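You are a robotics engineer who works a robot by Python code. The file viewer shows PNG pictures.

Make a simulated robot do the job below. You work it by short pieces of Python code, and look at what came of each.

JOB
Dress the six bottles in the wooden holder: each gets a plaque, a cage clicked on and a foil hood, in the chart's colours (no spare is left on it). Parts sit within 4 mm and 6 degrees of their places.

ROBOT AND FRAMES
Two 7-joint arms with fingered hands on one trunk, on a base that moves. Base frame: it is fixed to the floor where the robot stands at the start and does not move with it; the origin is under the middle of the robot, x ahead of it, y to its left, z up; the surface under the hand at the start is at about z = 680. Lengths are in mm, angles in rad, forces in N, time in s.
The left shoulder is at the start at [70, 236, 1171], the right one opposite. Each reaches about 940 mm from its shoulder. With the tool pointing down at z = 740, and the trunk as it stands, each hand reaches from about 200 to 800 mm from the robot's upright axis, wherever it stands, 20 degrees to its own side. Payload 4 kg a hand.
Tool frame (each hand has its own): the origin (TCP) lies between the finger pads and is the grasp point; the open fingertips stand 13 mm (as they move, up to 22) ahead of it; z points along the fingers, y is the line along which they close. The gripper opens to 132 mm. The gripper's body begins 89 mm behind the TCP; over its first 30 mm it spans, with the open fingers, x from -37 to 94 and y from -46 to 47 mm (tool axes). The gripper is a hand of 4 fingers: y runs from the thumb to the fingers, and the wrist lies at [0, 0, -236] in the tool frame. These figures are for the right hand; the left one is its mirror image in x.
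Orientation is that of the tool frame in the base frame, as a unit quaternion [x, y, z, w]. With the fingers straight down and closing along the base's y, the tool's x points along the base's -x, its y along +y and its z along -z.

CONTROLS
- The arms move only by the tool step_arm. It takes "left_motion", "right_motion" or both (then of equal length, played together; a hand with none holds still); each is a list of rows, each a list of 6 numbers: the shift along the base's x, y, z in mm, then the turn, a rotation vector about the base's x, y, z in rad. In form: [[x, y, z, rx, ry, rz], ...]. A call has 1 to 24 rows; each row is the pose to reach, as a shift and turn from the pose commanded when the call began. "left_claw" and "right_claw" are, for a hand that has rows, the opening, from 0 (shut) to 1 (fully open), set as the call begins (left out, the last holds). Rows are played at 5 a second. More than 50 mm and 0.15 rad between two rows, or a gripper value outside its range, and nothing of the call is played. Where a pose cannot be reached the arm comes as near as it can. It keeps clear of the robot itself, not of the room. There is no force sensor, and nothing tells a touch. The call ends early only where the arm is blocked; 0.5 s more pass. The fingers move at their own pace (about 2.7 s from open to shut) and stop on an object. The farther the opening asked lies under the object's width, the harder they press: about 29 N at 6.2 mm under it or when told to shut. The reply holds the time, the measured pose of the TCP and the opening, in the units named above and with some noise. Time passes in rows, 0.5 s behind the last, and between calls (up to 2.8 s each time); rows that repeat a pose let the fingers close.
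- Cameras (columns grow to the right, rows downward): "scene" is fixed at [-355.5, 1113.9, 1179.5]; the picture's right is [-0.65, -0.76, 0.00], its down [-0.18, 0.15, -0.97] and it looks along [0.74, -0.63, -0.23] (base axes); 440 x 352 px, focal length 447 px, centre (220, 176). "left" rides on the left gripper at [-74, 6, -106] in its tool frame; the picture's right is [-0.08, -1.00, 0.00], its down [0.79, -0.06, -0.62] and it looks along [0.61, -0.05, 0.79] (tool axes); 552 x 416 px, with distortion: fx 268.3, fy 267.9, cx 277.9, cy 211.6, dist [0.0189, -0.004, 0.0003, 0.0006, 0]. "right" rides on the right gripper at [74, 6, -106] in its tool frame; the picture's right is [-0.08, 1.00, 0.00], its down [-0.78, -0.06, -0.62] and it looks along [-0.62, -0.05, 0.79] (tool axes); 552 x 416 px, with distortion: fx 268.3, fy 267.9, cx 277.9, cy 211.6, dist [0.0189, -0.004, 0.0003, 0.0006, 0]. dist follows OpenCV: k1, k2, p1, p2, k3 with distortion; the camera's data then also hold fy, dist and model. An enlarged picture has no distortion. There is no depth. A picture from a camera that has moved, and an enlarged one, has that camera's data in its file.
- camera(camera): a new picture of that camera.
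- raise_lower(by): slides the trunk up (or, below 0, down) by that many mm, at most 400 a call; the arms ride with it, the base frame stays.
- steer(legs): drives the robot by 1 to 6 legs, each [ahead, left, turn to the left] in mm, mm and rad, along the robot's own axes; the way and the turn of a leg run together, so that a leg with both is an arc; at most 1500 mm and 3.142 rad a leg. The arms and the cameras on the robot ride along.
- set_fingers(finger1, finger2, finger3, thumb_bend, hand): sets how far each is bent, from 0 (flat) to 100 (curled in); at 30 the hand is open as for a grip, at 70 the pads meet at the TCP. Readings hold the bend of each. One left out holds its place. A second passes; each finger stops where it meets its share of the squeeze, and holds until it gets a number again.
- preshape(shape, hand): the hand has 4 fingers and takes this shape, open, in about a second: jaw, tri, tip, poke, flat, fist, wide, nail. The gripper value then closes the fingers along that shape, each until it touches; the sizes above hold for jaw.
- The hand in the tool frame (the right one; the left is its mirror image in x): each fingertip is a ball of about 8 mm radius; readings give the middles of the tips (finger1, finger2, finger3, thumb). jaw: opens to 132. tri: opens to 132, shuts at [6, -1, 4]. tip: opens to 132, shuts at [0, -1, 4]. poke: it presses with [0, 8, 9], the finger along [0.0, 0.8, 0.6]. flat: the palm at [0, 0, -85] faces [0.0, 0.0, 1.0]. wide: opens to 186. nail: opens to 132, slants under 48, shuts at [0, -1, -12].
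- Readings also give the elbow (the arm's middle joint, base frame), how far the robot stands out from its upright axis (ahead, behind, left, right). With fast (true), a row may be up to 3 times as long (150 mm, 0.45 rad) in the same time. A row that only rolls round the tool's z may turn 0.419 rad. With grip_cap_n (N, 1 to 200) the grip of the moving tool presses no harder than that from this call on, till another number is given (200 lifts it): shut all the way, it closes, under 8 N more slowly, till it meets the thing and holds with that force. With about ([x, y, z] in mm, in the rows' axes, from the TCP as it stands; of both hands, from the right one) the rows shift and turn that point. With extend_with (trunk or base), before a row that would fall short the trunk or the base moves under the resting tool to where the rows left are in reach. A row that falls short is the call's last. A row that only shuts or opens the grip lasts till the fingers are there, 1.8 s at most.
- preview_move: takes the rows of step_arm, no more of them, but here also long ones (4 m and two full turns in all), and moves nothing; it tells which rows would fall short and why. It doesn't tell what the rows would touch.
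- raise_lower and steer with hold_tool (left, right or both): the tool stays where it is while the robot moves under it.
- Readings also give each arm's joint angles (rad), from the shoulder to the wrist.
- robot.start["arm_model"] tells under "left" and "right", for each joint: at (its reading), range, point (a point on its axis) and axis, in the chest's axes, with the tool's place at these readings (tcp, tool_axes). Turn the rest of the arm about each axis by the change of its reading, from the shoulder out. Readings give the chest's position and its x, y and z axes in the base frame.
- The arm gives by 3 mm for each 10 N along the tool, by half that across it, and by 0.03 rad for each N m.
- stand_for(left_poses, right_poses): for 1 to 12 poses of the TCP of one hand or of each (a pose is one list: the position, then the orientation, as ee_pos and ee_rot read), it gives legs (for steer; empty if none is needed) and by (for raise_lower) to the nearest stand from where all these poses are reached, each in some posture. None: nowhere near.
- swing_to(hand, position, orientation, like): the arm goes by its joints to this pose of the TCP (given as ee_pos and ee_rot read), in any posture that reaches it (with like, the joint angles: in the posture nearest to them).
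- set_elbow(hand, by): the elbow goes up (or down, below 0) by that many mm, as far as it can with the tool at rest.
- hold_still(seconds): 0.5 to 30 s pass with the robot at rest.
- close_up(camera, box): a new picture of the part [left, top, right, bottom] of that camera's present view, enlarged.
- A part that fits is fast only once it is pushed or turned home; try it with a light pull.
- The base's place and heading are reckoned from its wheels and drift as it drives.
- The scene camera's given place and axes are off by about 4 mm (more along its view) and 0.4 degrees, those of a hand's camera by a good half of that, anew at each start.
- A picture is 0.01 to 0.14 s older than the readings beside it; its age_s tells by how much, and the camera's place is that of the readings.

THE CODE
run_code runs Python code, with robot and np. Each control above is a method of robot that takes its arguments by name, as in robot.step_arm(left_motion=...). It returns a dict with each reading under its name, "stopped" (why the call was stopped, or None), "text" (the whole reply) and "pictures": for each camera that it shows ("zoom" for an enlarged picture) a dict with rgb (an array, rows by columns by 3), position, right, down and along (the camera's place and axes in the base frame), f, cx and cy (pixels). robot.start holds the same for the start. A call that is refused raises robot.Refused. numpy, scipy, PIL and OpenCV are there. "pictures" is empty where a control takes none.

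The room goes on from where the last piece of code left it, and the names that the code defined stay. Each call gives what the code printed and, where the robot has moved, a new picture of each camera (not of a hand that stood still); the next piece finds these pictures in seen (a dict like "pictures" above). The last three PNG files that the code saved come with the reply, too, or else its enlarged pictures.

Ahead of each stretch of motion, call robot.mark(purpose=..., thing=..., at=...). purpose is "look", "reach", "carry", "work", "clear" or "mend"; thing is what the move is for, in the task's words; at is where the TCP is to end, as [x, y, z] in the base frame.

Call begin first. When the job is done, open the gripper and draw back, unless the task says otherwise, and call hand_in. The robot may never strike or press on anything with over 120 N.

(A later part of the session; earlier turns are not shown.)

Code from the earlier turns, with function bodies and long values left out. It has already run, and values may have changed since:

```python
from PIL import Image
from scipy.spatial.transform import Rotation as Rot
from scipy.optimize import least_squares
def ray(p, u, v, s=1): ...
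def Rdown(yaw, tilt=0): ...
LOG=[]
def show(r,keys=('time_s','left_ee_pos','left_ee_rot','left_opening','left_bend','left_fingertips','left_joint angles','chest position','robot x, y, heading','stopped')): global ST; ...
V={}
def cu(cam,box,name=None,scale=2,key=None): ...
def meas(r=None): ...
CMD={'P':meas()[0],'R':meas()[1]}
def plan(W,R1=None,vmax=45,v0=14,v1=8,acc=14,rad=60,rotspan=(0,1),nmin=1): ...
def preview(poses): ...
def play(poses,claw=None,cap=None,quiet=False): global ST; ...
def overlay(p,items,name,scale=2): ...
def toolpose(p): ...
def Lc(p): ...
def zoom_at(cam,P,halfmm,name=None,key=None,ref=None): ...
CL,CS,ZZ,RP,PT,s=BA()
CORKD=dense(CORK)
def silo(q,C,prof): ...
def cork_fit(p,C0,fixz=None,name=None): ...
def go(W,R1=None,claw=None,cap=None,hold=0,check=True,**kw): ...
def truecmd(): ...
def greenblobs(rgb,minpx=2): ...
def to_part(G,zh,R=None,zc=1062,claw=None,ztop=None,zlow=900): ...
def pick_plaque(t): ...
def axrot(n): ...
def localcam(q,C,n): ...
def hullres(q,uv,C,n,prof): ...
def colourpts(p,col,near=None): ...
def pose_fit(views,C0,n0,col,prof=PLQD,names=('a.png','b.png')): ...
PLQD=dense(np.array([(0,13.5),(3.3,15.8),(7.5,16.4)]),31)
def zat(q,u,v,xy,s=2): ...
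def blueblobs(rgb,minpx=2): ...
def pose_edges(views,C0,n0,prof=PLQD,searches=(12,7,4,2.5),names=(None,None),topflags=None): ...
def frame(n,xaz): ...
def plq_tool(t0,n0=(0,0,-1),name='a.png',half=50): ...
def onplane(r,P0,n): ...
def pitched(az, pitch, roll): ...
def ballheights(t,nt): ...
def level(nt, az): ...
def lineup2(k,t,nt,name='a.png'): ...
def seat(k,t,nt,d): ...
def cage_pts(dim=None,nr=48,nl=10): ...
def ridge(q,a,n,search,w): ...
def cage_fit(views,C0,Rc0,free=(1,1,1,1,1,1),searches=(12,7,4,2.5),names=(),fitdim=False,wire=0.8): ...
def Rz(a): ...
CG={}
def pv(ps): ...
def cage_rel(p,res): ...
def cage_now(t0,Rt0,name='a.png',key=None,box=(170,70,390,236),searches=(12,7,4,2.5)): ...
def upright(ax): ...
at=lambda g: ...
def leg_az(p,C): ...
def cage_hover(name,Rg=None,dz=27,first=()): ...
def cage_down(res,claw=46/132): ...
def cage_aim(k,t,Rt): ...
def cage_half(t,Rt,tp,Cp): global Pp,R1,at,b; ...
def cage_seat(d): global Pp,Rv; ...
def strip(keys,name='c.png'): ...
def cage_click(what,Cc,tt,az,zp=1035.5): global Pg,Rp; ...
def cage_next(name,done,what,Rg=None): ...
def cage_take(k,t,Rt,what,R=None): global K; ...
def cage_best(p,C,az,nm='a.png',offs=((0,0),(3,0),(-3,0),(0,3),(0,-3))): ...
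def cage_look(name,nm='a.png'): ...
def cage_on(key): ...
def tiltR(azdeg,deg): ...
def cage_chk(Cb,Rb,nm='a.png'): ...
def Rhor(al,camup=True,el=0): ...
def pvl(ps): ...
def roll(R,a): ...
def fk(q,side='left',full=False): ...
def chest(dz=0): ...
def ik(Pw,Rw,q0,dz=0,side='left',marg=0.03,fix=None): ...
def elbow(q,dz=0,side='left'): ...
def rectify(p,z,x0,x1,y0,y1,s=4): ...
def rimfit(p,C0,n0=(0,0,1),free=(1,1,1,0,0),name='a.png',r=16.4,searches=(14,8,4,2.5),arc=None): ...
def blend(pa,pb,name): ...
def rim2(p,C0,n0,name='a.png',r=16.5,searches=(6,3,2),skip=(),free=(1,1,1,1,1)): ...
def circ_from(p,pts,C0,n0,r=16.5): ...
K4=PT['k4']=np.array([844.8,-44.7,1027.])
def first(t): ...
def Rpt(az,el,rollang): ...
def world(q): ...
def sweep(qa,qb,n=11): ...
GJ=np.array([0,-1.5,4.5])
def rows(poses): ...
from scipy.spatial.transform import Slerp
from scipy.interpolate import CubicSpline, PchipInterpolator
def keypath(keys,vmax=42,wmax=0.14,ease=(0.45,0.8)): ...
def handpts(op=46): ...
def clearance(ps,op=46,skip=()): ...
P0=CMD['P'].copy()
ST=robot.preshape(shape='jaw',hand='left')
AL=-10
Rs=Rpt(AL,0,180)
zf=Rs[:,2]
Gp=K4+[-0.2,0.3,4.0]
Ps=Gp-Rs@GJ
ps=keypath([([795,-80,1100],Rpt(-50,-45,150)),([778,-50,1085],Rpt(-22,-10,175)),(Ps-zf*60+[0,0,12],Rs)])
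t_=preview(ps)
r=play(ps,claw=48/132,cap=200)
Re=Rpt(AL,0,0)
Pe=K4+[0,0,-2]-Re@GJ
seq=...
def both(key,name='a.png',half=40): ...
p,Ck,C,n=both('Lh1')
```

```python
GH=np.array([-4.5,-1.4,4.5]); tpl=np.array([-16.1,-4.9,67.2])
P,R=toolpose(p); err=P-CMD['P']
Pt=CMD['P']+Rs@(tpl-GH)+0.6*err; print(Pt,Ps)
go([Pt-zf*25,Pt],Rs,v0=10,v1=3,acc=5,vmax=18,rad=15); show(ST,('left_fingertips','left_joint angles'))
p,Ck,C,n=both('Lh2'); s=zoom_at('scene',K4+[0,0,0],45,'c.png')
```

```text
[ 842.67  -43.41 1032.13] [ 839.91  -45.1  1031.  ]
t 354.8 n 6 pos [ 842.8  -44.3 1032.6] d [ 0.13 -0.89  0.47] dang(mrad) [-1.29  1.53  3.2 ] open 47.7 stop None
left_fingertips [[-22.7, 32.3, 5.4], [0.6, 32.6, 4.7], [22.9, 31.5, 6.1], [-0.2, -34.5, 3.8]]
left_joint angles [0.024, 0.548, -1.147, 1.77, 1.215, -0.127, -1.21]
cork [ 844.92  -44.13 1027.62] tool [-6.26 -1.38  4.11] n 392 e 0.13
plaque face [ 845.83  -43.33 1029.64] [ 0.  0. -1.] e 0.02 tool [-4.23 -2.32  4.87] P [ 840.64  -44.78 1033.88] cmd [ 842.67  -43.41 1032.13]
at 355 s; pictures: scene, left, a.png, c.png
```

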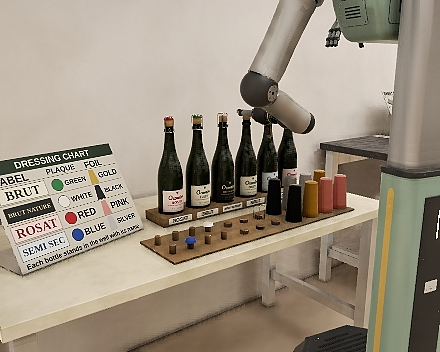

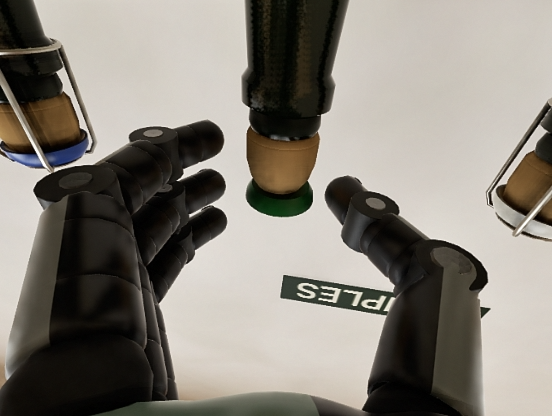

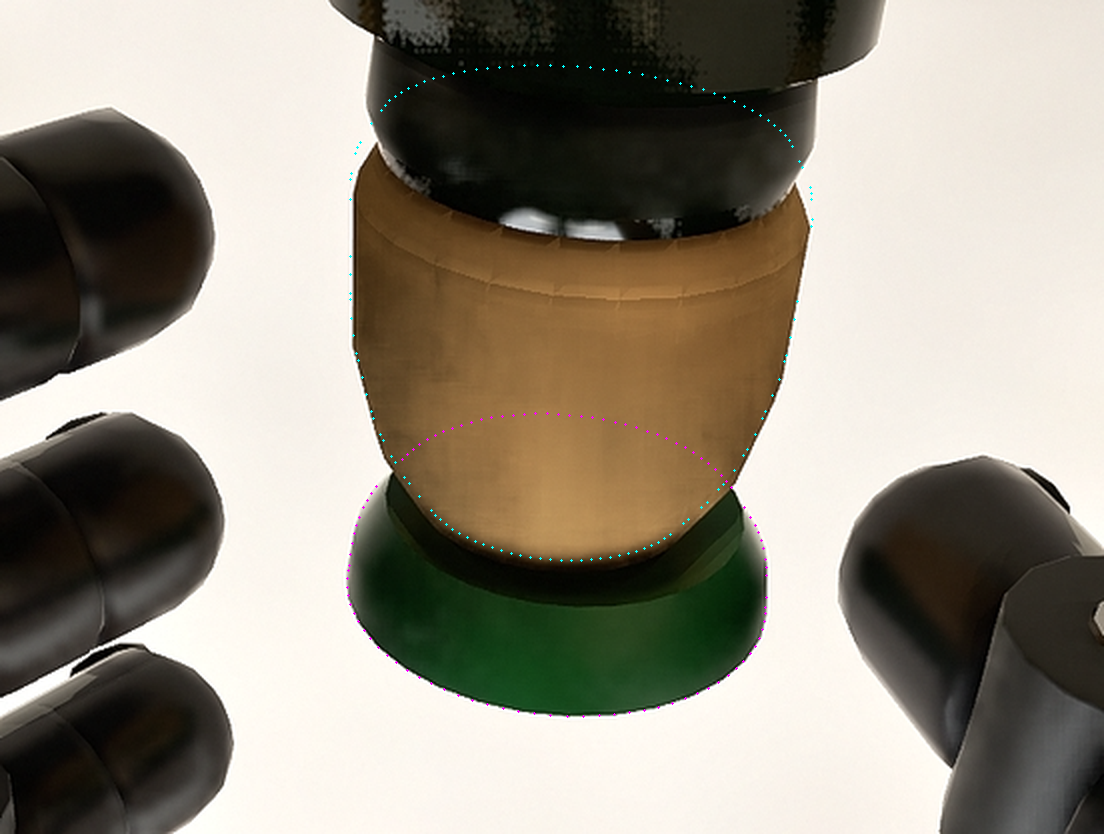

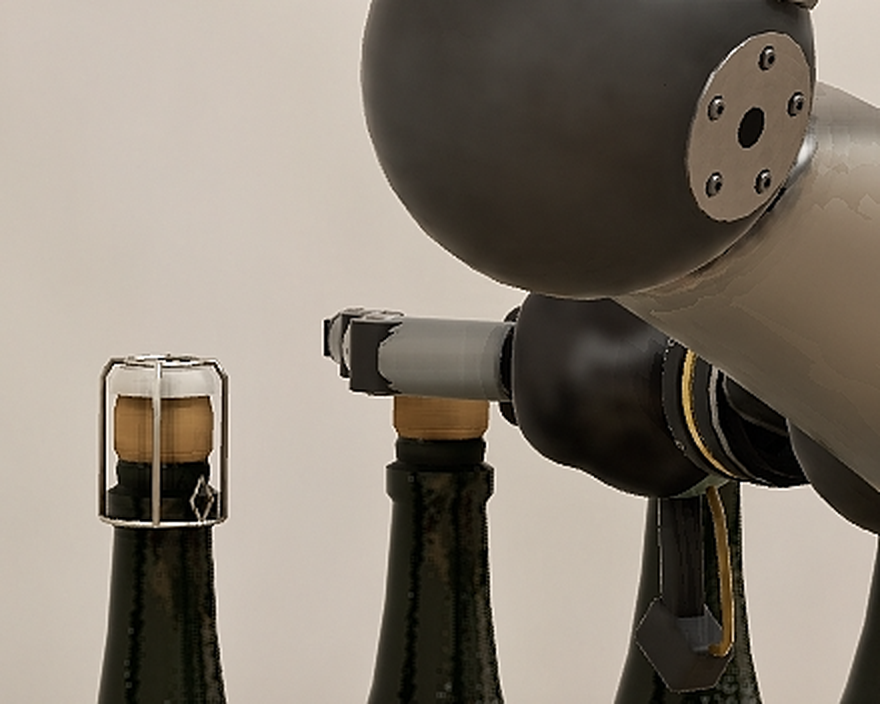

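```python
Pn=CMD['P']+Rs@np.array([-1.2,-0.6,-0.6])
play([(Pn,Rs)]*10,claw=26/132,cap=2.5); show(ST,('left_fingertips','left_bend'))
p,Ck,C,n=both('Lh3'); s=zoom_at('scene',K4+[0,0,0],45,'c.png')
```

```text
t 356.9 n 10 pos [ 842.4  -43.8 1032.1] d [ 0.22 -1.09  1.17] dang(mrad) [-1.29  1.53  0.38] open 28.6 stop None
left_fingertips [[-23.1, 21.1, 4.8], [0.9, 22.7, 4.5], [22.9, 20.6, 4.4], [0.4, -24.1, 3.4]]
left_bend [62.0, 61.0, 62.0, 61.0]
cork [ 852.84  -44.43 1031.68] tool [-1.17 -2.   11.07] n 310 e 0.12
plaque face [ 852.67  -44.43 1032.02] [ 0.  0. -1.] e 0.08 tool [-0.83 -1.97 10.91] P [ 841.59  -44.49 1032.86] cmd [ 842.18  -42.71 1030.93]
at 357 s; pictures: scene, left, a.png, c.png
```

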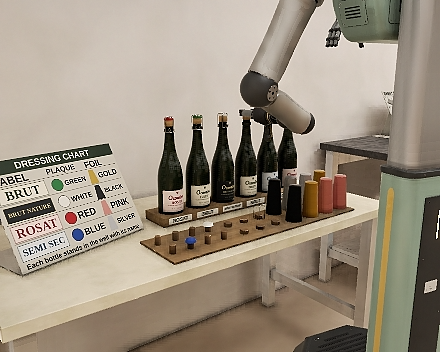

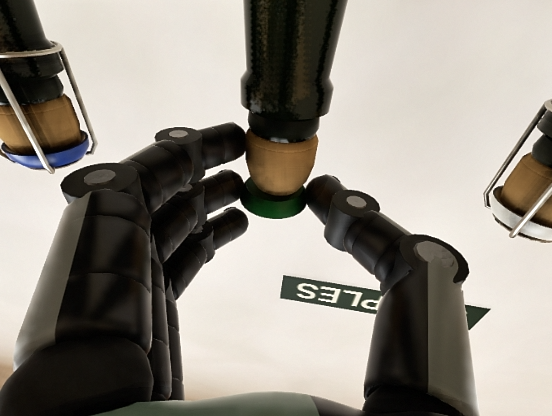

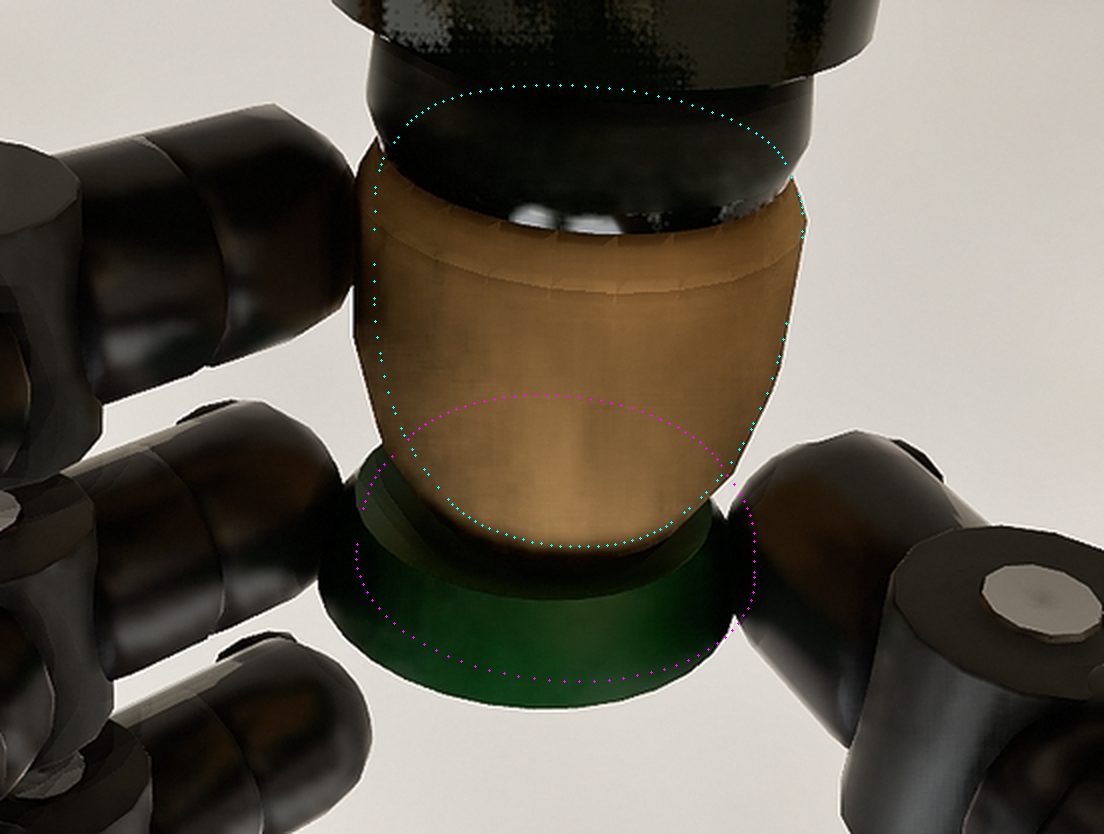

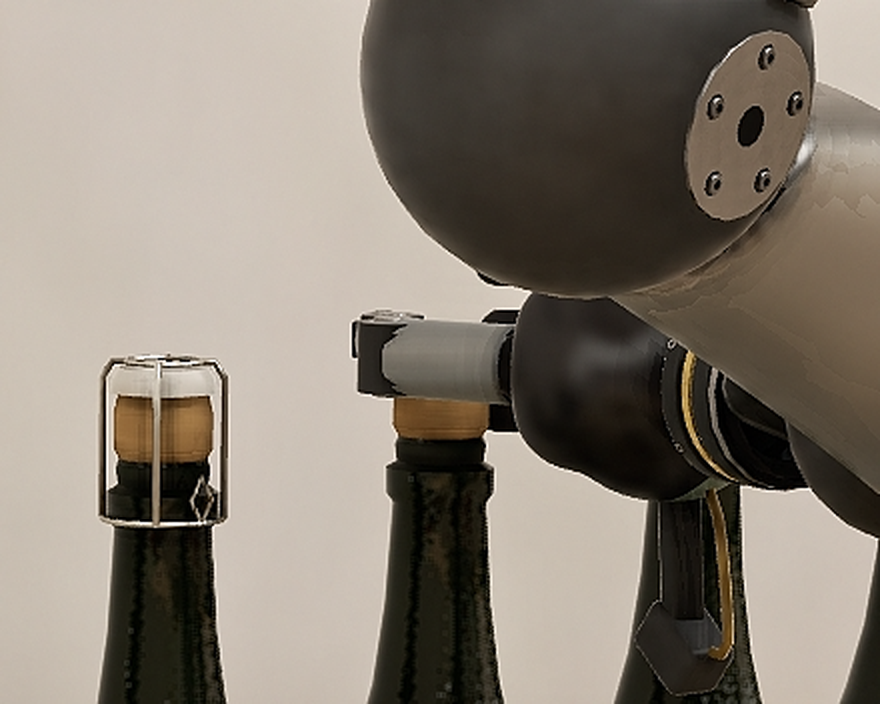

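```python
BH=(215,130,345,228)
pa=cu('left',BH,None,key='Lh4a')
robot.mark(purpose='mend',thing='green plaque, turned right side up',at=[float(x) for x in Pn+[0,0,30]-zf*45])
play([(Pn+[0,0,z],Rs) for z in (1.5,4,7,10,12)]); show(ST,('left_fingertips',))
pb=cu('left',BH,None,key='Lh4b'); blend(pa,pb,'a.png'); Image.fromarray(pb['rgb']).resize((1104,832),Image.LANCZOS).save('b.png')
```

```text
t 358.5 n 5 pos [ 842.2  -42.6 1043.4] d [0.02 0.11 0.47] dang(mrad) [-1.41  0.12  0.26] open 28.6 stop None
left_fingertips [[-23.1, 21.1, 4.8], [0.9, 22.7, 4.5], [22.9, 20.6, 4.4], [0.4, -24.1, 3.4]]
at 359 s; pictures: scene, left, a.png, b.png
```

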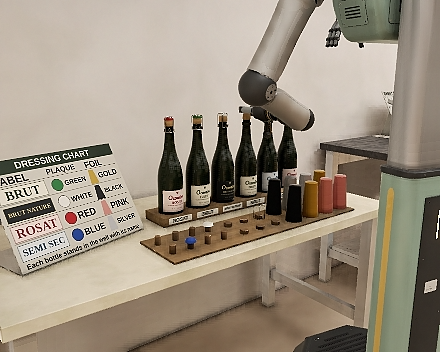

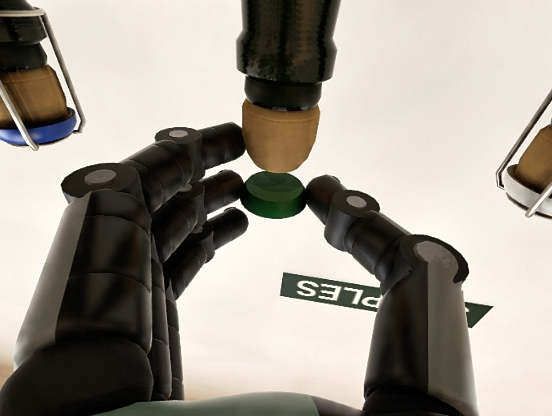

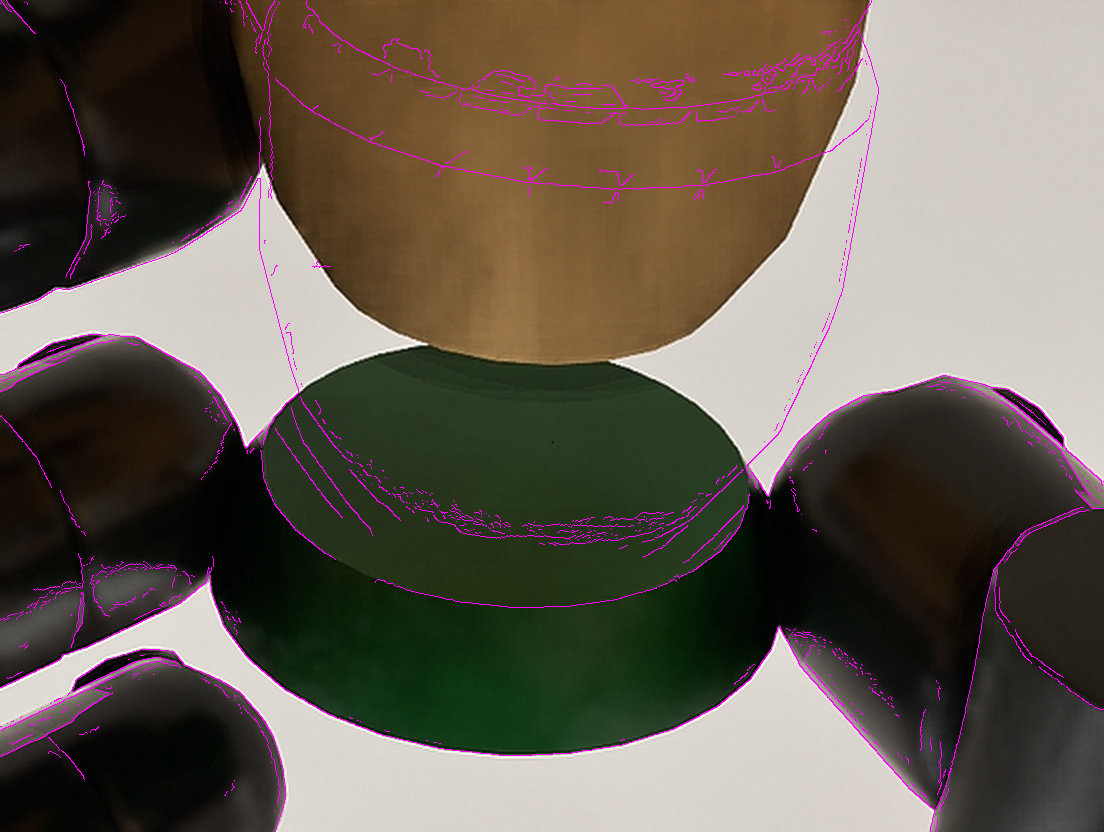

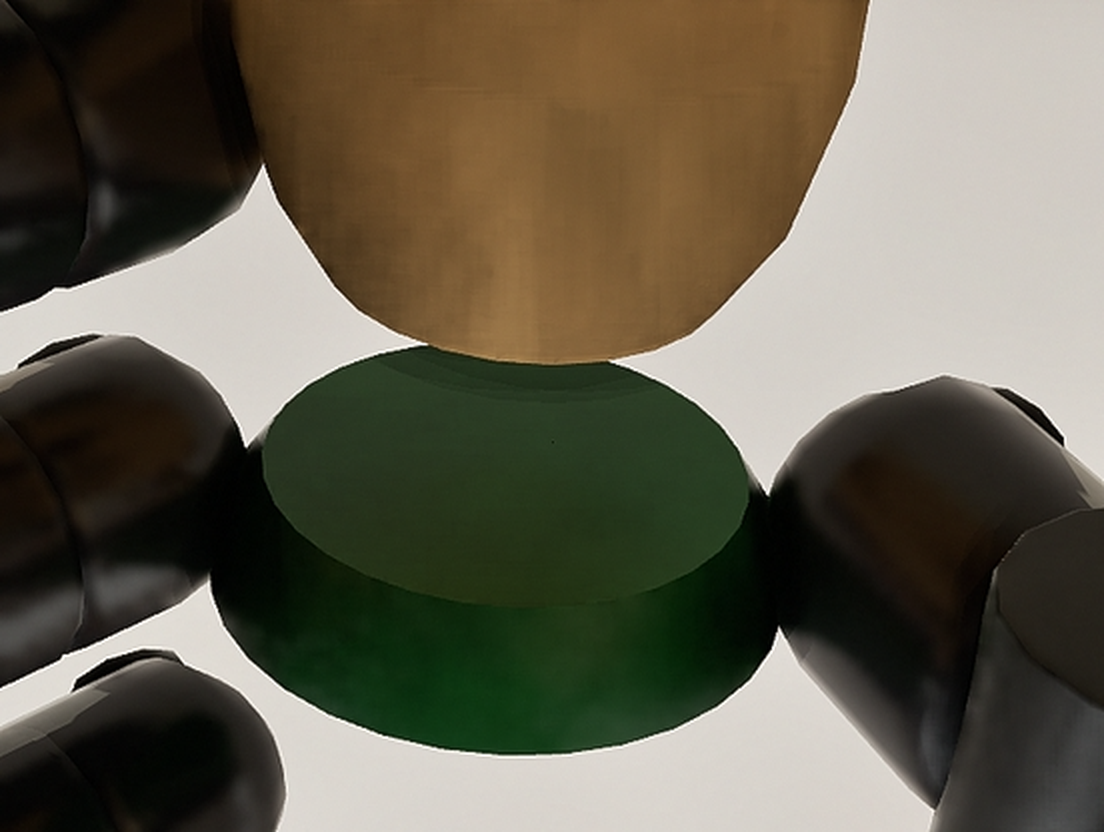

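```python
def plq_from(p,face,rim,C0,n0):
    q=Lc(p); rf=[ray(q,u/2,v/2) for u,v in face]; rr=[ray(q,u/2,v/2) for u,v in rim]; A0=axrot(np.array(n0,float))
    def un(x): m=A0@np.array([x[3]/16,x[4]/16,1]); return x[:3],m/np.linalg.norm(m)
    def f(x):
        c,m=un(x); c2=c-7.5*m
        return [np.linalg.norm(o+d*((c-o)@m)/(d@m)-c)-13.5 for o,d in rf]+[np.linalg.norm(o+d*((c2-o)@m)/(d@m)-c2)-16.45 for o,d in rr]
    s=least_squares(f,np.r_[C0,0,0]); print('res',np.round(s.fun,2)); return un(s.x)
P,R=toolpose(pb)
C,n=plq_from(pb,[(262,465),(300,390),(430,346),(620,365),(720,430),(749,495),(690,572),(530,607),(380,580),(290,520)],[(260,670),(380,735),(520,755),(680,722),(760,665)],P+R@np.array([-4.5,0,4.5]),R@np.array([-1.,0,0]))
th_,nh=R.T@(C-P),R.T@n; print(th_,np.round(nh,3).tolist())
Pr=Pn+[0,0,30]-zf*45
ps=plan([Pn+[0,0,30],Pr],v0=6,v1=5,acc=6,vmax=16,rad=14); print(clearance(ps[2:],28))
rl=[(Pr,Rpt(AL,0,180-180*f)) for f in np.cumsum([.05,.09,.12,.12,.12,.12,.12,.12,.09,.05])]; print(clearance(rl,28))
t_=preview(ps+rl); print(first(t_)); assert t_.startswith('every')
play(ps); r=play(rl); show(r,('left_fingertips','left_joint angles'))
pc=cu('left',BH,None,key='Lh5'); blend(pb,pc,'a.png'); Image.fromarray(pc['rgb']).resize((1104,832),Image.LANCZOS).save('b.png')
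```

```text
res [ 0.05  0.11 -0.13  0.1  -0.1   0.16  0.12  0.03  0.04 -0.08  0.02  0.05 -0.05 -0.22  0.02]
[-2.87  0.5   5.18] [-1.0, -0.003, -0.002]
(-3.3, 0, 'k4', [-23.0, 22.0, 5.0, 9.0])
(14.0, 4, 'k4', [0.0, -24.0, 4.0, 10.0])
every row is in reach
t 360.1 n 6 pos [ 797.5  -35.4 1061.8] d [-0.37 -0.5   0.87] dang(mrad) [-1.29  1.53  3.2 ] open 28.3 stop None
t 362.7 n 10 pos [ 798.6  -36.1 1060.3] d [ 0.73 -1.2  -0.63] dang(mrad) [-1.16  2.94 -2.56] open 28.2 stop None
left_fingertips [[-23.1, 21.1, 4.8], [0.9, 22.7, 4.5], [22.9, 20.6, 4.4], [0.4, -24.1, 3.4]]
left_joint angles [-0.326, 0.445, -0.789, 1.984, 0.948, 0.026, 1.71]
at 363 s; pictures: scene, left, a.png, b.png
```

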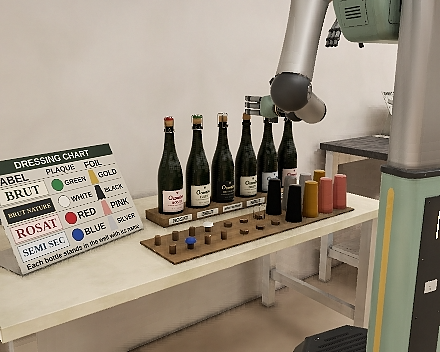

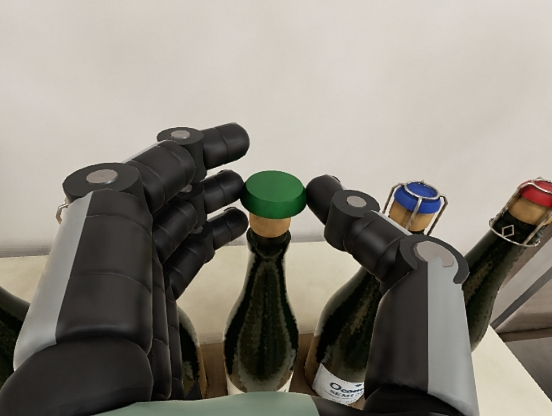

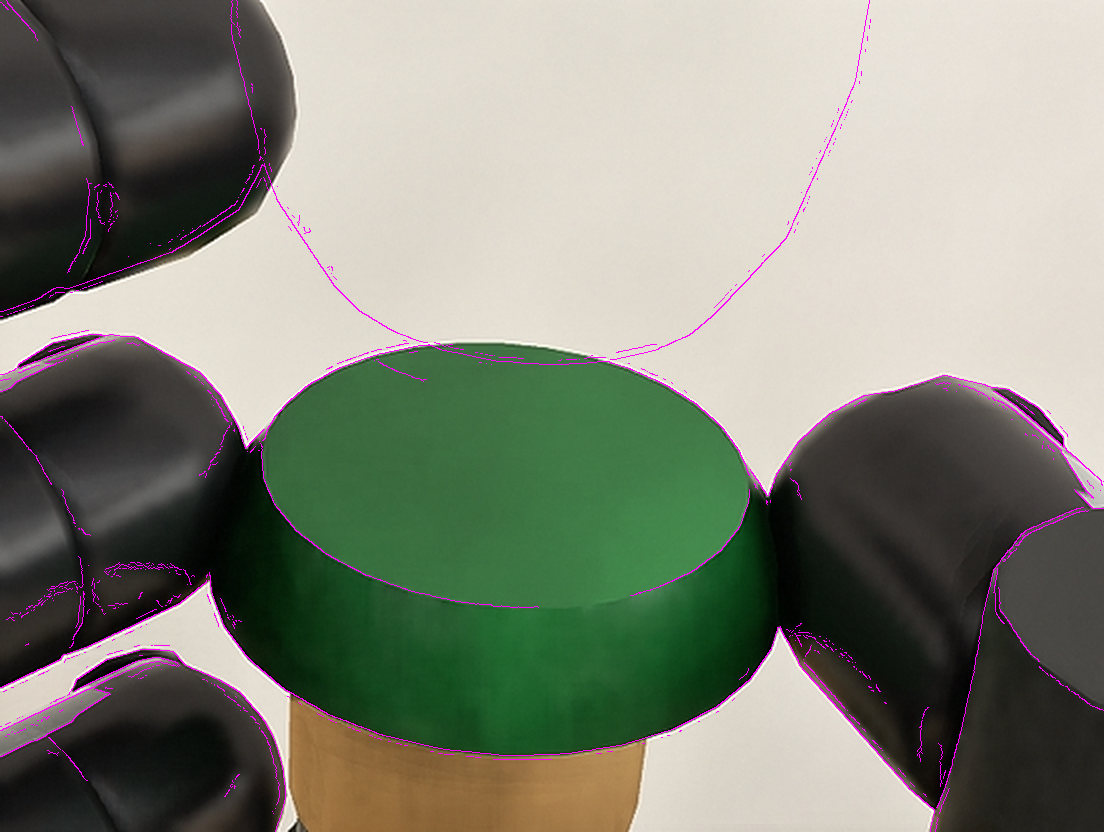

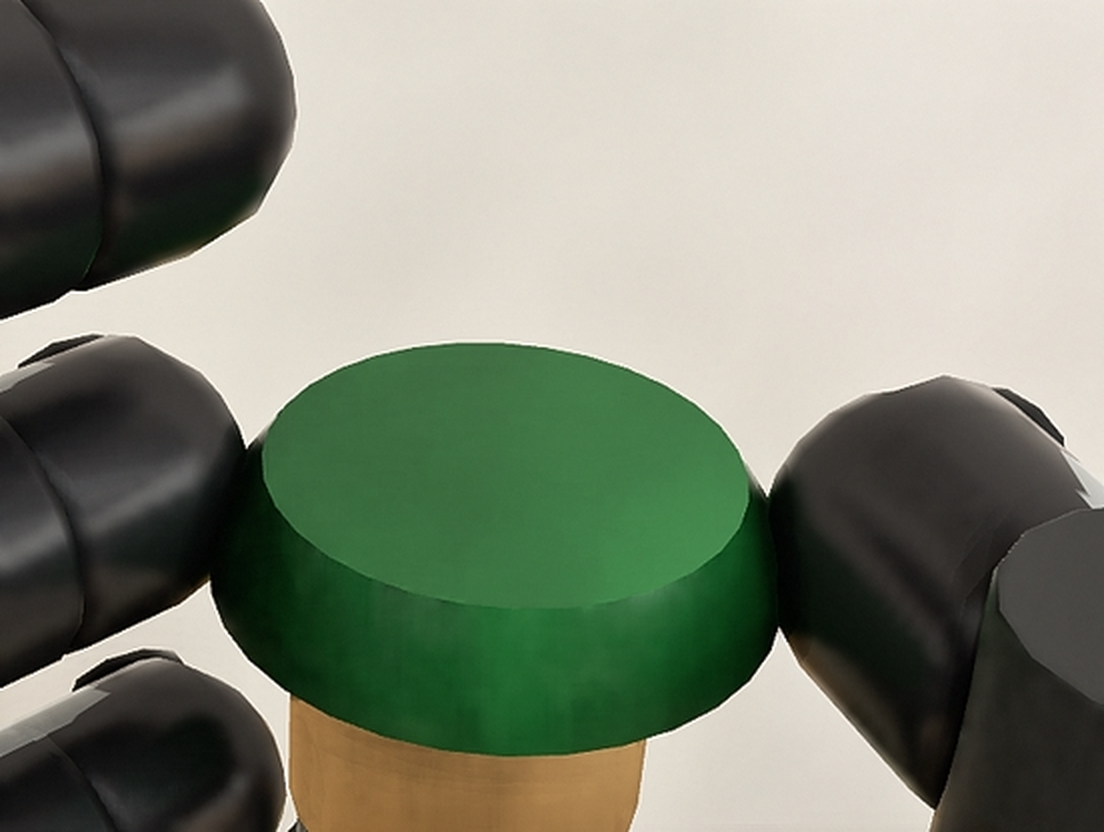

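```python
Re=CMD['R'].copy(); th2=np.array([-3.3,0.45,4.7])
robot.mark(purpose='carry',thing='green plaque onto the cork of the second BRUT bottle',at=[float(x) for x in K4+[0,0,1.4]-Re@th2])
Kc4=np.array([845.8,-43.6,1027.]); Ph=Kc4+[0,0,1.4+22]-Re@th2
go([np.r_[Ph[:2],CMD['P'][2]-2],Ph],v0=8,v1=4,acc=6,vmax=18,rad=10)
def onk4(key):
    p=cu('left',(200,150,360,271),None,key=key); q=Lc(p); P,R=toolpose(p)
    Ck,tk=cork_fit(p,Kc4,fixz=1027.5); Ck2,tk2=cork_fit(p,Ck)
    overlay(p,[(silo(q,Ck,CORKD),(0,255,255)),(silo(q,Ck2,CORKD),(255,255,0)),(silo(localcam(q,P+R@th2,R@nh),np.zeros(3),PLQD),(255,0,255))],'a.png')
    print('cork - plaque (tool)',tk-th2,tk2-th2,'P',P,'cmd',CMD['P']); s=zoom_at('scene',K4+[0,0,0],45,'c.png'); return tk,tk2
tk,tk2=onk4('Lh6')
```

```text
t 364.3 n 6 pos [ 840.6  -43.5 1048.9] d [-0.49 -0.27  1.8 ] dang(mrad) [ 3.07  2.57 -1.15] open 28.2 stop None
cork [ 844.03  -43.19 1027.5 ] tool [20.11  1.23  4.41] n 280 e 0.16
cork [ 845.17  -43.5  1025.7 ] tool [21.91  1.12  5.59] n 297 e 0.07
cork - plaque (tool) [23.41  0.78 -0.29] [25.21  0.67  0.89] P [ 839.51  -43.66 1047.62] cmd [ 841.09  -43.23 1047.1 ]
at 364 s; pictures: scene, left, a.png, c.png
```

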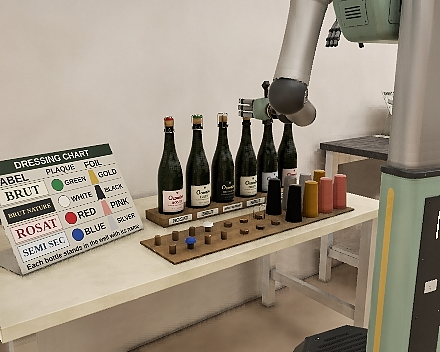

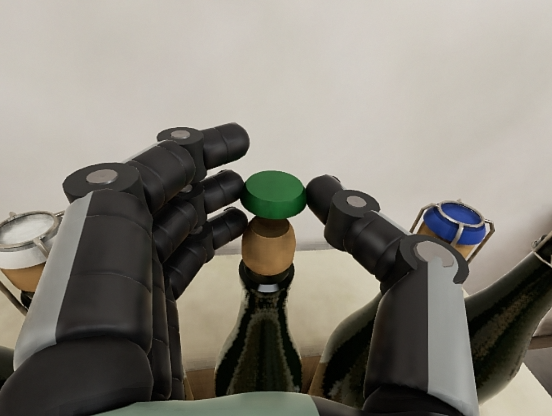

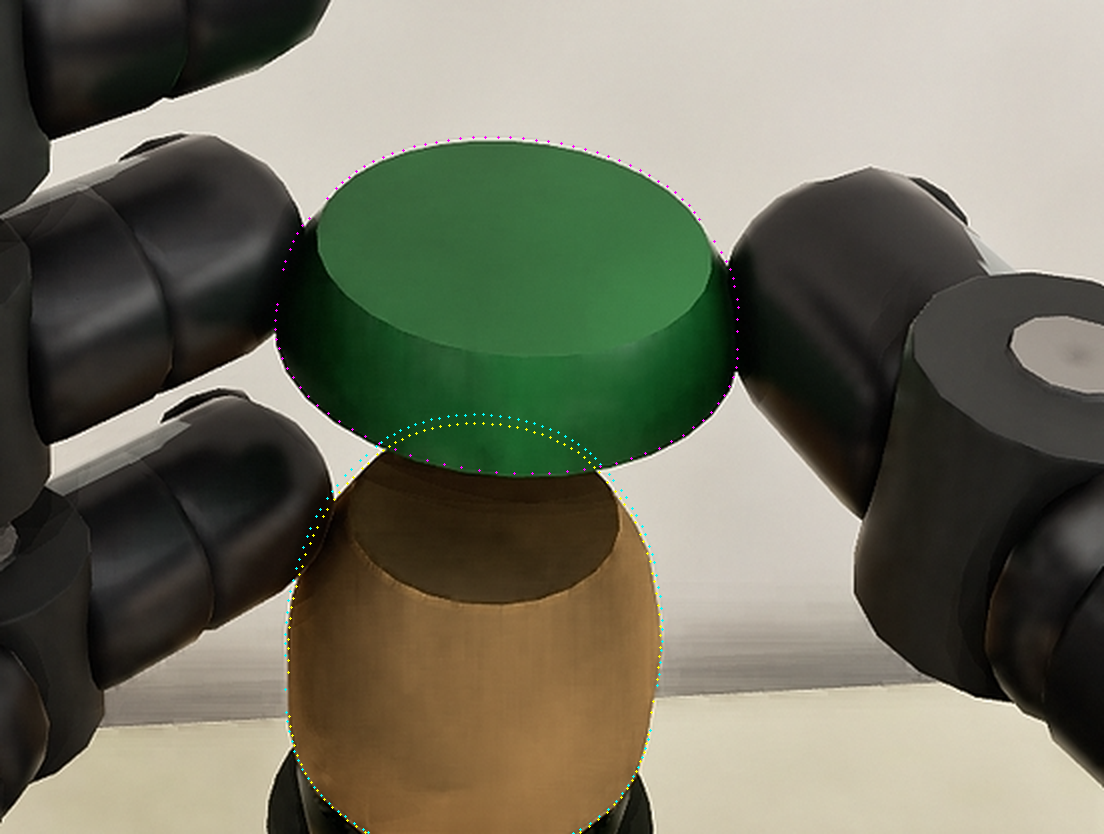

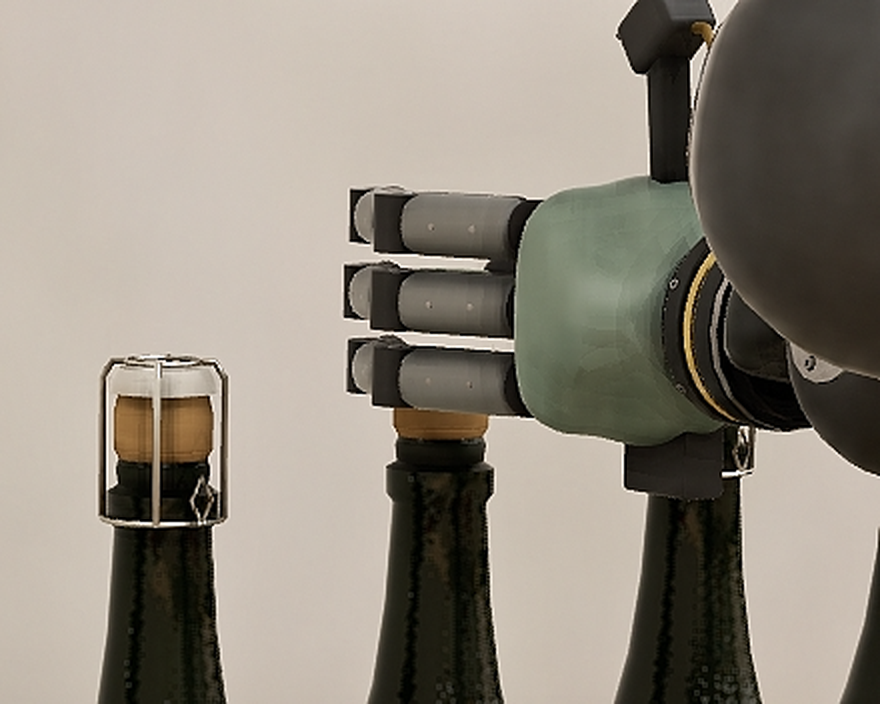

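```python
P0=CMD['P'].copy(); dv=Re@np.array([22.0,0.5,0.0])
play([(P0+dv*f,Re) for f in (0.22,0.45,0.66,0.82,0.93,1)]); show(ST,('left_fingertips',))
tk,tk2=onk4('Lh7')
```

```text
t 366.0 n 6 pos [ 841.3  -44.3 1024. ] d [ 0.12 -1.57 -1.1 ] dang(mrad) [ 4.6   3.86 -2.43] open 28.4 stop None
left_fingertips [[-23.3, 18.8, 5.0], [0.9, 22.7, 4.5], [23.1, 22.1, 4.8], [0.4, -24.1, 3.4]]
cork [ 843.12  -43.63 1027.5 ] tool [-2.32  0.6   3.3 ] n 214 e 0.10
cork [ 846.73  -44.79 1023.63] tool [1.53 0.08 7.06] n 222 e 0.07
cork - plaque (tool) [ 0.98  0.15 -1.4 ] [ 4.83 -0.37  2.36] P [ 839.76  -43.64 1025.18] cmd [ 841.18  -42.73 1025.1 ]
at 366 s; pictures: scene, left, a.png, c.png
```

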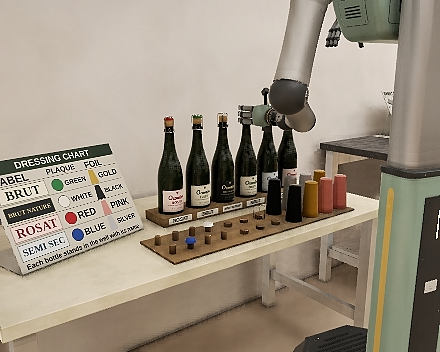

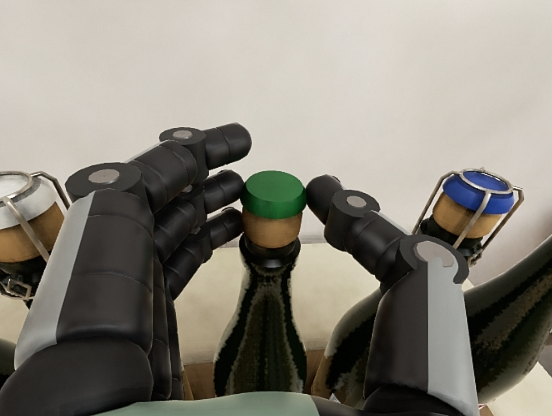

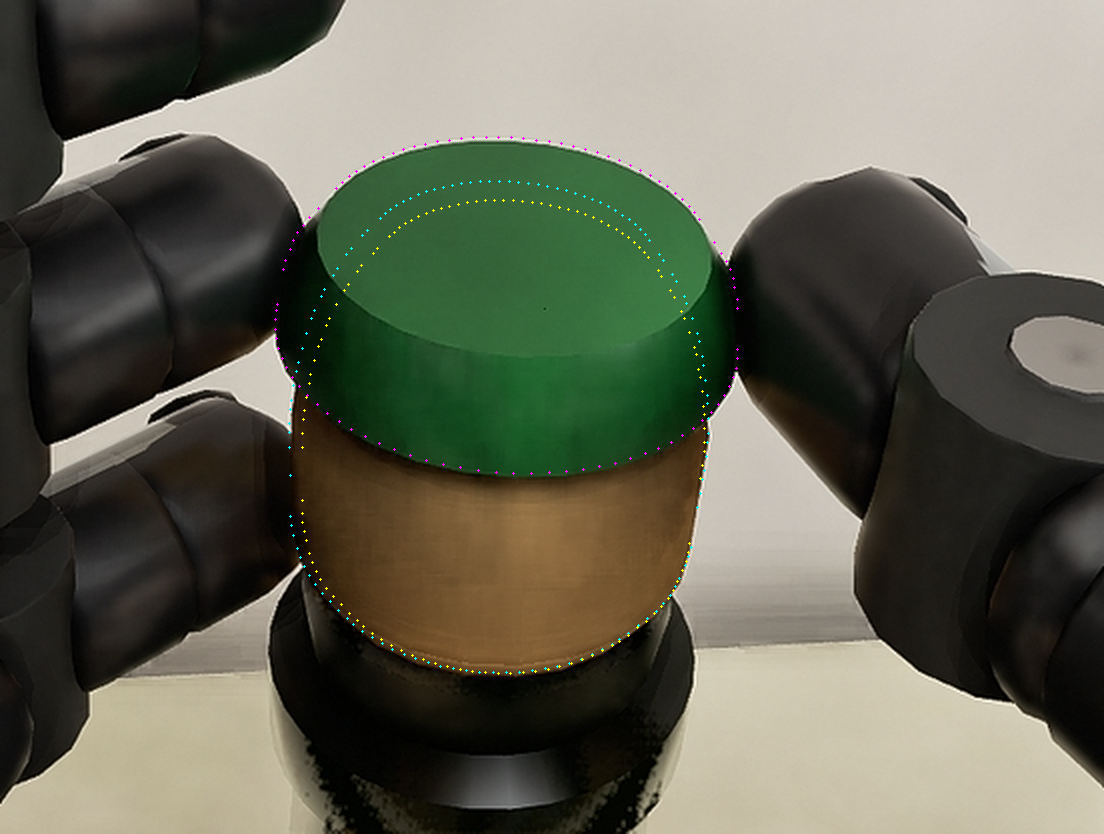

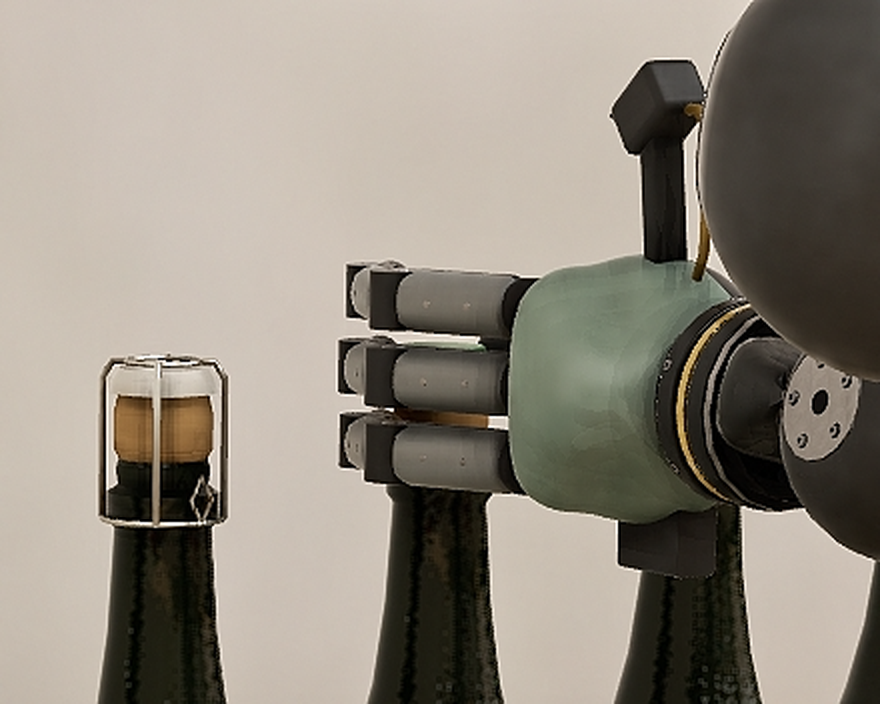

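```python
robot.mark(purpose='clear',thing='green plaque on the second BRUT bottle',at=[float(x) for x in CMD['P']-zf*60+[0,0,25]])
play([(CMD['P']+[0,0,-0.3],Re)],claw=52/132,cap=8); show(ST,('left_fingertips',))
p=cu('left',(200,150,360,271),'a.png',key='Lh8')
P0=CMD['P'].copy(); C=CG['cB3'][0]; Rg=Rdown(np.radians(-136.5)); g=(C-Rg@np.array([0,-1,0]))[:2]
cands={'A':[(P0-zf*45+[0,0,5],Re),([760,-90,1010],Rpt(-45,-20,50)),([700,-40,930],Rpt(-60,-60,75)),([*g,860],Rg),([*g,790],Rg)],
'B':[(P0-zf*45+[0,0,5],Re),([740,-20,960],Rpt(-15,-45,20)),([*g,860],Rg),([*g,790],Rg)],
'C':[(P0-zf*45+[0,0,5],Re),([770,-80,1030],Rpt(-35,-10,70)),([730,-80,980],Rpt(-60,-45,95)),([*g,870],Rg),([*g,790],Rg)],
'D':[(P0-zf*45+[0,0,5],Re),([750,-60,1000],Rpt(-35,-35,45)),([*g,870],Rg),([*g,790],Rg)]}
PS={}
for k_,keys in cands.items():
    ps=keypath(keys); PS[k_]=ps; print(k_,len(ps),clearance(ps[3:],52),first(preview(ps)))
```

```text
t 367.4 n 1 pos [ 843.   -44.6 1024.4] d [ 1.82 -1.87 -0.4 ] dang(mrad) [1.66 2.7  0.26] open 51.2 stop None
left_fingertips [[-22.9, 34.0, 4.8], [0.1, 33.6, 5.3], [23.2, 35.3, 6.5], [0.0, -35.2, 2.8]]
A 42 (17.6, 4, 'k4', [23.0, 34.0, 5.0, 9.0]) every row is in reach
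B 22 (42.7, 0, 'k4', [-23.0, 34.0, 5.0, 9.0]) left hand would fall short: row 22 (row 22: the arm would meet the robot's body; short by 4.0 mm and 0.0 rad; another posture of the arm reaches the last pose; with extend_with the robot looks for a place from which the rows are in reach)
C 42 (15.5, 5, 'k4', [23.0, 34.0, 5.0, 9.0]) every row is in reach
D 30 (31.1, 3, 'k4', [-23.0, 34.0, 5.0, 9.0]) left hand would fall short: row 11, 12, 13, 14, 15 (row 11: the arm would meet the robot's body; short by 18.0 mm and 0.175 rad; another posture of the arm reaches the last pose; with extend_with the robot looks for a place from which the rows are in reach)
at 367 s; pictures: scene, left, a.png
```

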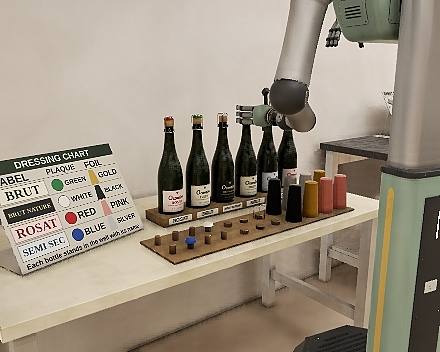

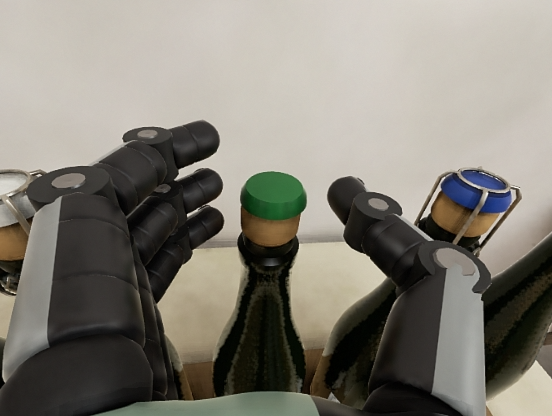

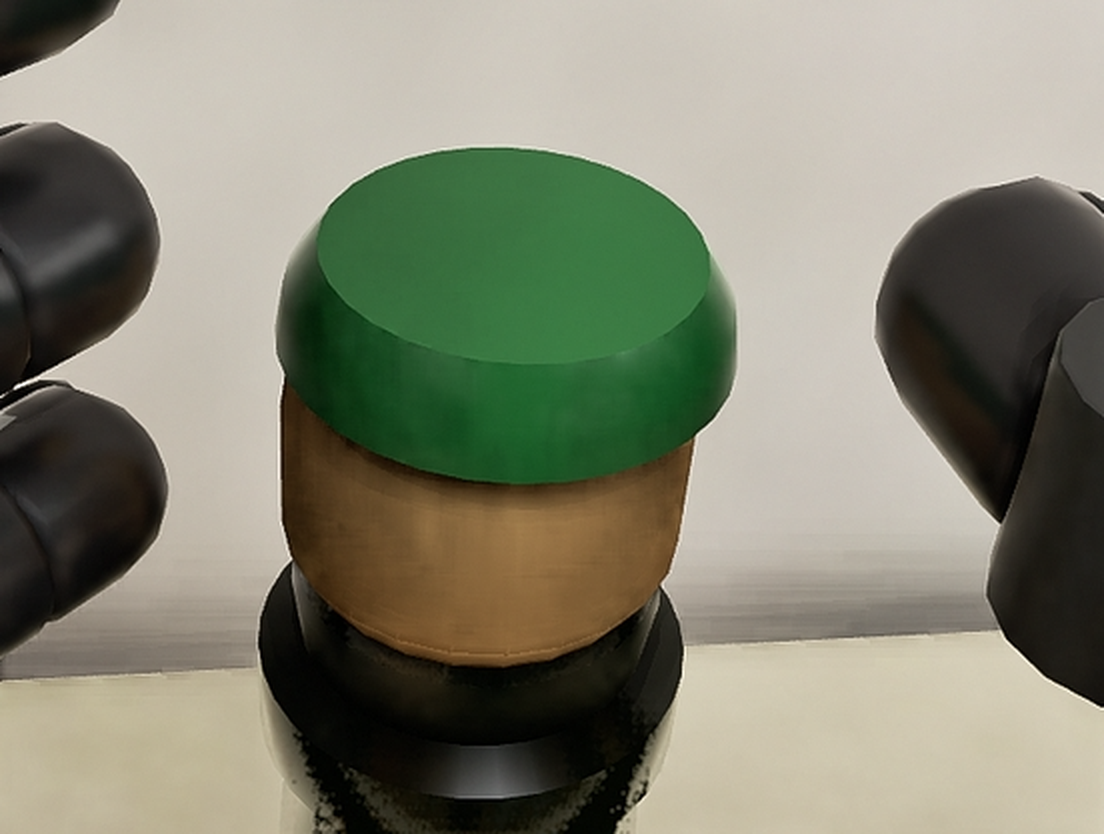

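```python
def play(poses,claw=None,cap=None,quiet=False,fast=False):
    global ST
    k=int(np.ceil(len(poses)/24)); n=int(np.ceil(len(poses)/k))
    for j in range(0,len(poses),n):
        ch=poses[j:j+n]; kw={'fast':True} if fast else {}
        if claw is not None and j==0: kw['left_claw']=float(claw)
        if cap is not None and j==0: kw['grip_cap_n']=cap
        r=robot.step_arm(left_motion=rows(ch),**kw); ST=r
        CMD['P'],CMD['R']=ch[-1][0].copy(),ch[-1][1].copy()
        P,R=meas(r); d=P-CMD['P']; a=Rot.from_matrix(R@CMD['R'].T).as_rotvec()
        LOG.append((r['time_s'],CMD['P'].copy(),P,a,r['left_opening']))
        if not quiet: print('t',r['time_s'],'n',len(ch),'pos',P,'d',d,'dang(mrad)',a*1000,'open',r['left_opening'],'stop',r['stopped'])
        if r['stopped'] or np.linalg.norm(d)>25:
            print(r['text']); raise RuntimeError('move fell short')
    return r
def lowest(ps,op=52):
    H=handpts(op); return min(((P+H[:,:3]@R.T)[:,2]-H[:,3]).min() for P,R in ps)
def steps(ps):
    Rs_=[CMD['R']]+[p_[1] for p_ in ps]; Ps_=[CMD['P']]+[p_[0] for p_ in ps]
    return max(Rot.from_matrix(b@a.T).magnitude() for a,b in zip(Rs_,Rs_[1:])),max(np.linalg.norm(b-a) for a,b in zip(Ps_,Ps_[1:]))
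# stage 1: back off while unrolling; stage 2: tip down to the cage
for back in (55,):
    P1=P0-zf*back+[0,0,10]
    s1=plan([P1],v0=10,v1=12,acc=10,vmax=25)
    s2=[(P1,Rpt(AL,0,180*f)) for f in np.cumsum([.1,.13,.13,.13,.13,.13,.13,.12])]
    save=dict(CMD); 
    for nm,keys in {'a':[([750,-70,1020],Rpt(-40,-30,200)),([700,-20,950],Rpt(-55,-65,245)),([*g,860],Rg)],'b':[([760,-70,1030],Rpt(-45,-35,180)),([700,0,950],Rdown(np.radians(-110))),([*g,860],Rg)],'c':[([740,-60,1000],Rpt(-40,-45,225)),([*g,880],Rg)]}.items():
        CMD.update(P=P1.copy(),R=s2[-1][1].copy()); s3=keypath(keys+[([*g,790],Rg)],wmax=0.145); CMD.update(save)
        allp=s1[-1:]+s2[1::2]+s3[::-1][::2][::-1]
        print(nm,len(s3),clearance(s2+s3,52),lowest(s3[:-4]),first(pvl(allp))); PS[nm]=s3
```

```text
a 21 (24.9, 3, 'k4', [0.0, -36.0, 4.0, 10.0]) 885.223679014553 every row is in reach
b 23 (22.5, 11, 'k4', [0.0, -36.0, 4.0, 10.0]) 895.2640455217501 every row is in reach
c 21 (24.3, 12, 'k4', [0.0, -36.0, 4.0, 10.0]) 886.605877594401 every row is in reach
at 367 s; pictures: scene
```

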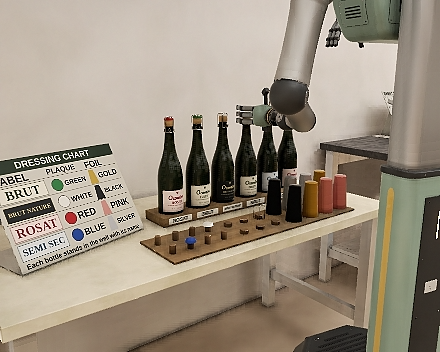

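```python
print(steps(s1+s2))
play(s1+s2); show(ST,('left_joint angles',))
robot.mark(purpose='reach',thing='cage for the second BRUT bottle',at=[float(C[0]),float(C[1]),723])
gg=g+[1,-0.5]
ps=keypath([([750,-70,1020],Rpt(-40,-30,200)),([700,-20,950],Rpt(-55,-65,245)),([*gg,860],Rg),([*gg,775],Rg)],wmax=0.145,ease=(0.4,0.8)); print(len(ps),steps(ps))
t_=preview(ps); print(first(t_)); assert t_.startswith('every')
r=play(ps); show(r,('left_joint angles','left_elbow'))
p,t,Rt,res=cage_look('cB3')
pp=robot.camera(camera='left')['pictures']['left']; V['LB3full']=pp; Image.fromarray(pp['rgb']).resize((1104,832),Image.LANCZOS).save('b.png')
s=zoom_at('scene',K4+[0,0,0],45,'c.png')
```

```text
(0.4084070449666735, np.float64(19.216209181638842))
t 370.4 n 12 pos [ 787.4  -33.7 1033.9] d [ 0.38 -0.52 -0.9 ] dang(mrad) [ 4.47  2.45 -5.38] open 51.7 stop None
left_joint angles [-0.141, 0.555, -1.098, 1.878, 1.222, -0.021, -1.297]
22 (0.13945264481741212, np.float64(40.11095005331452))
every row is in reach
t 375.1 n 22 pos [661.1  61.5 776.1] d [-0.71 -1.73  1.1 ] dang(mrad) [ 2.6  -1.12 -1.18] open 51.7 stop None
left_joint angles [0.522, 0.833, -1.391, 1.7, -0.916, -0.709, -1.587]
left_elbow [598.2, 316.5, 1222.5]
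[661.47  62.67 735.88] (0.09203836667031957, 101) az -46.1 (np.float64(-45.5), np.float64(185.83496218788792)) tool [-1.72  0.24 40.38] legs in tool -90.3 P [660.35  61.1  776.25] cmd [661.81  63.23 775.  ]
at 375 s; pictures: scene, left, a.png, b.png, c.png
```

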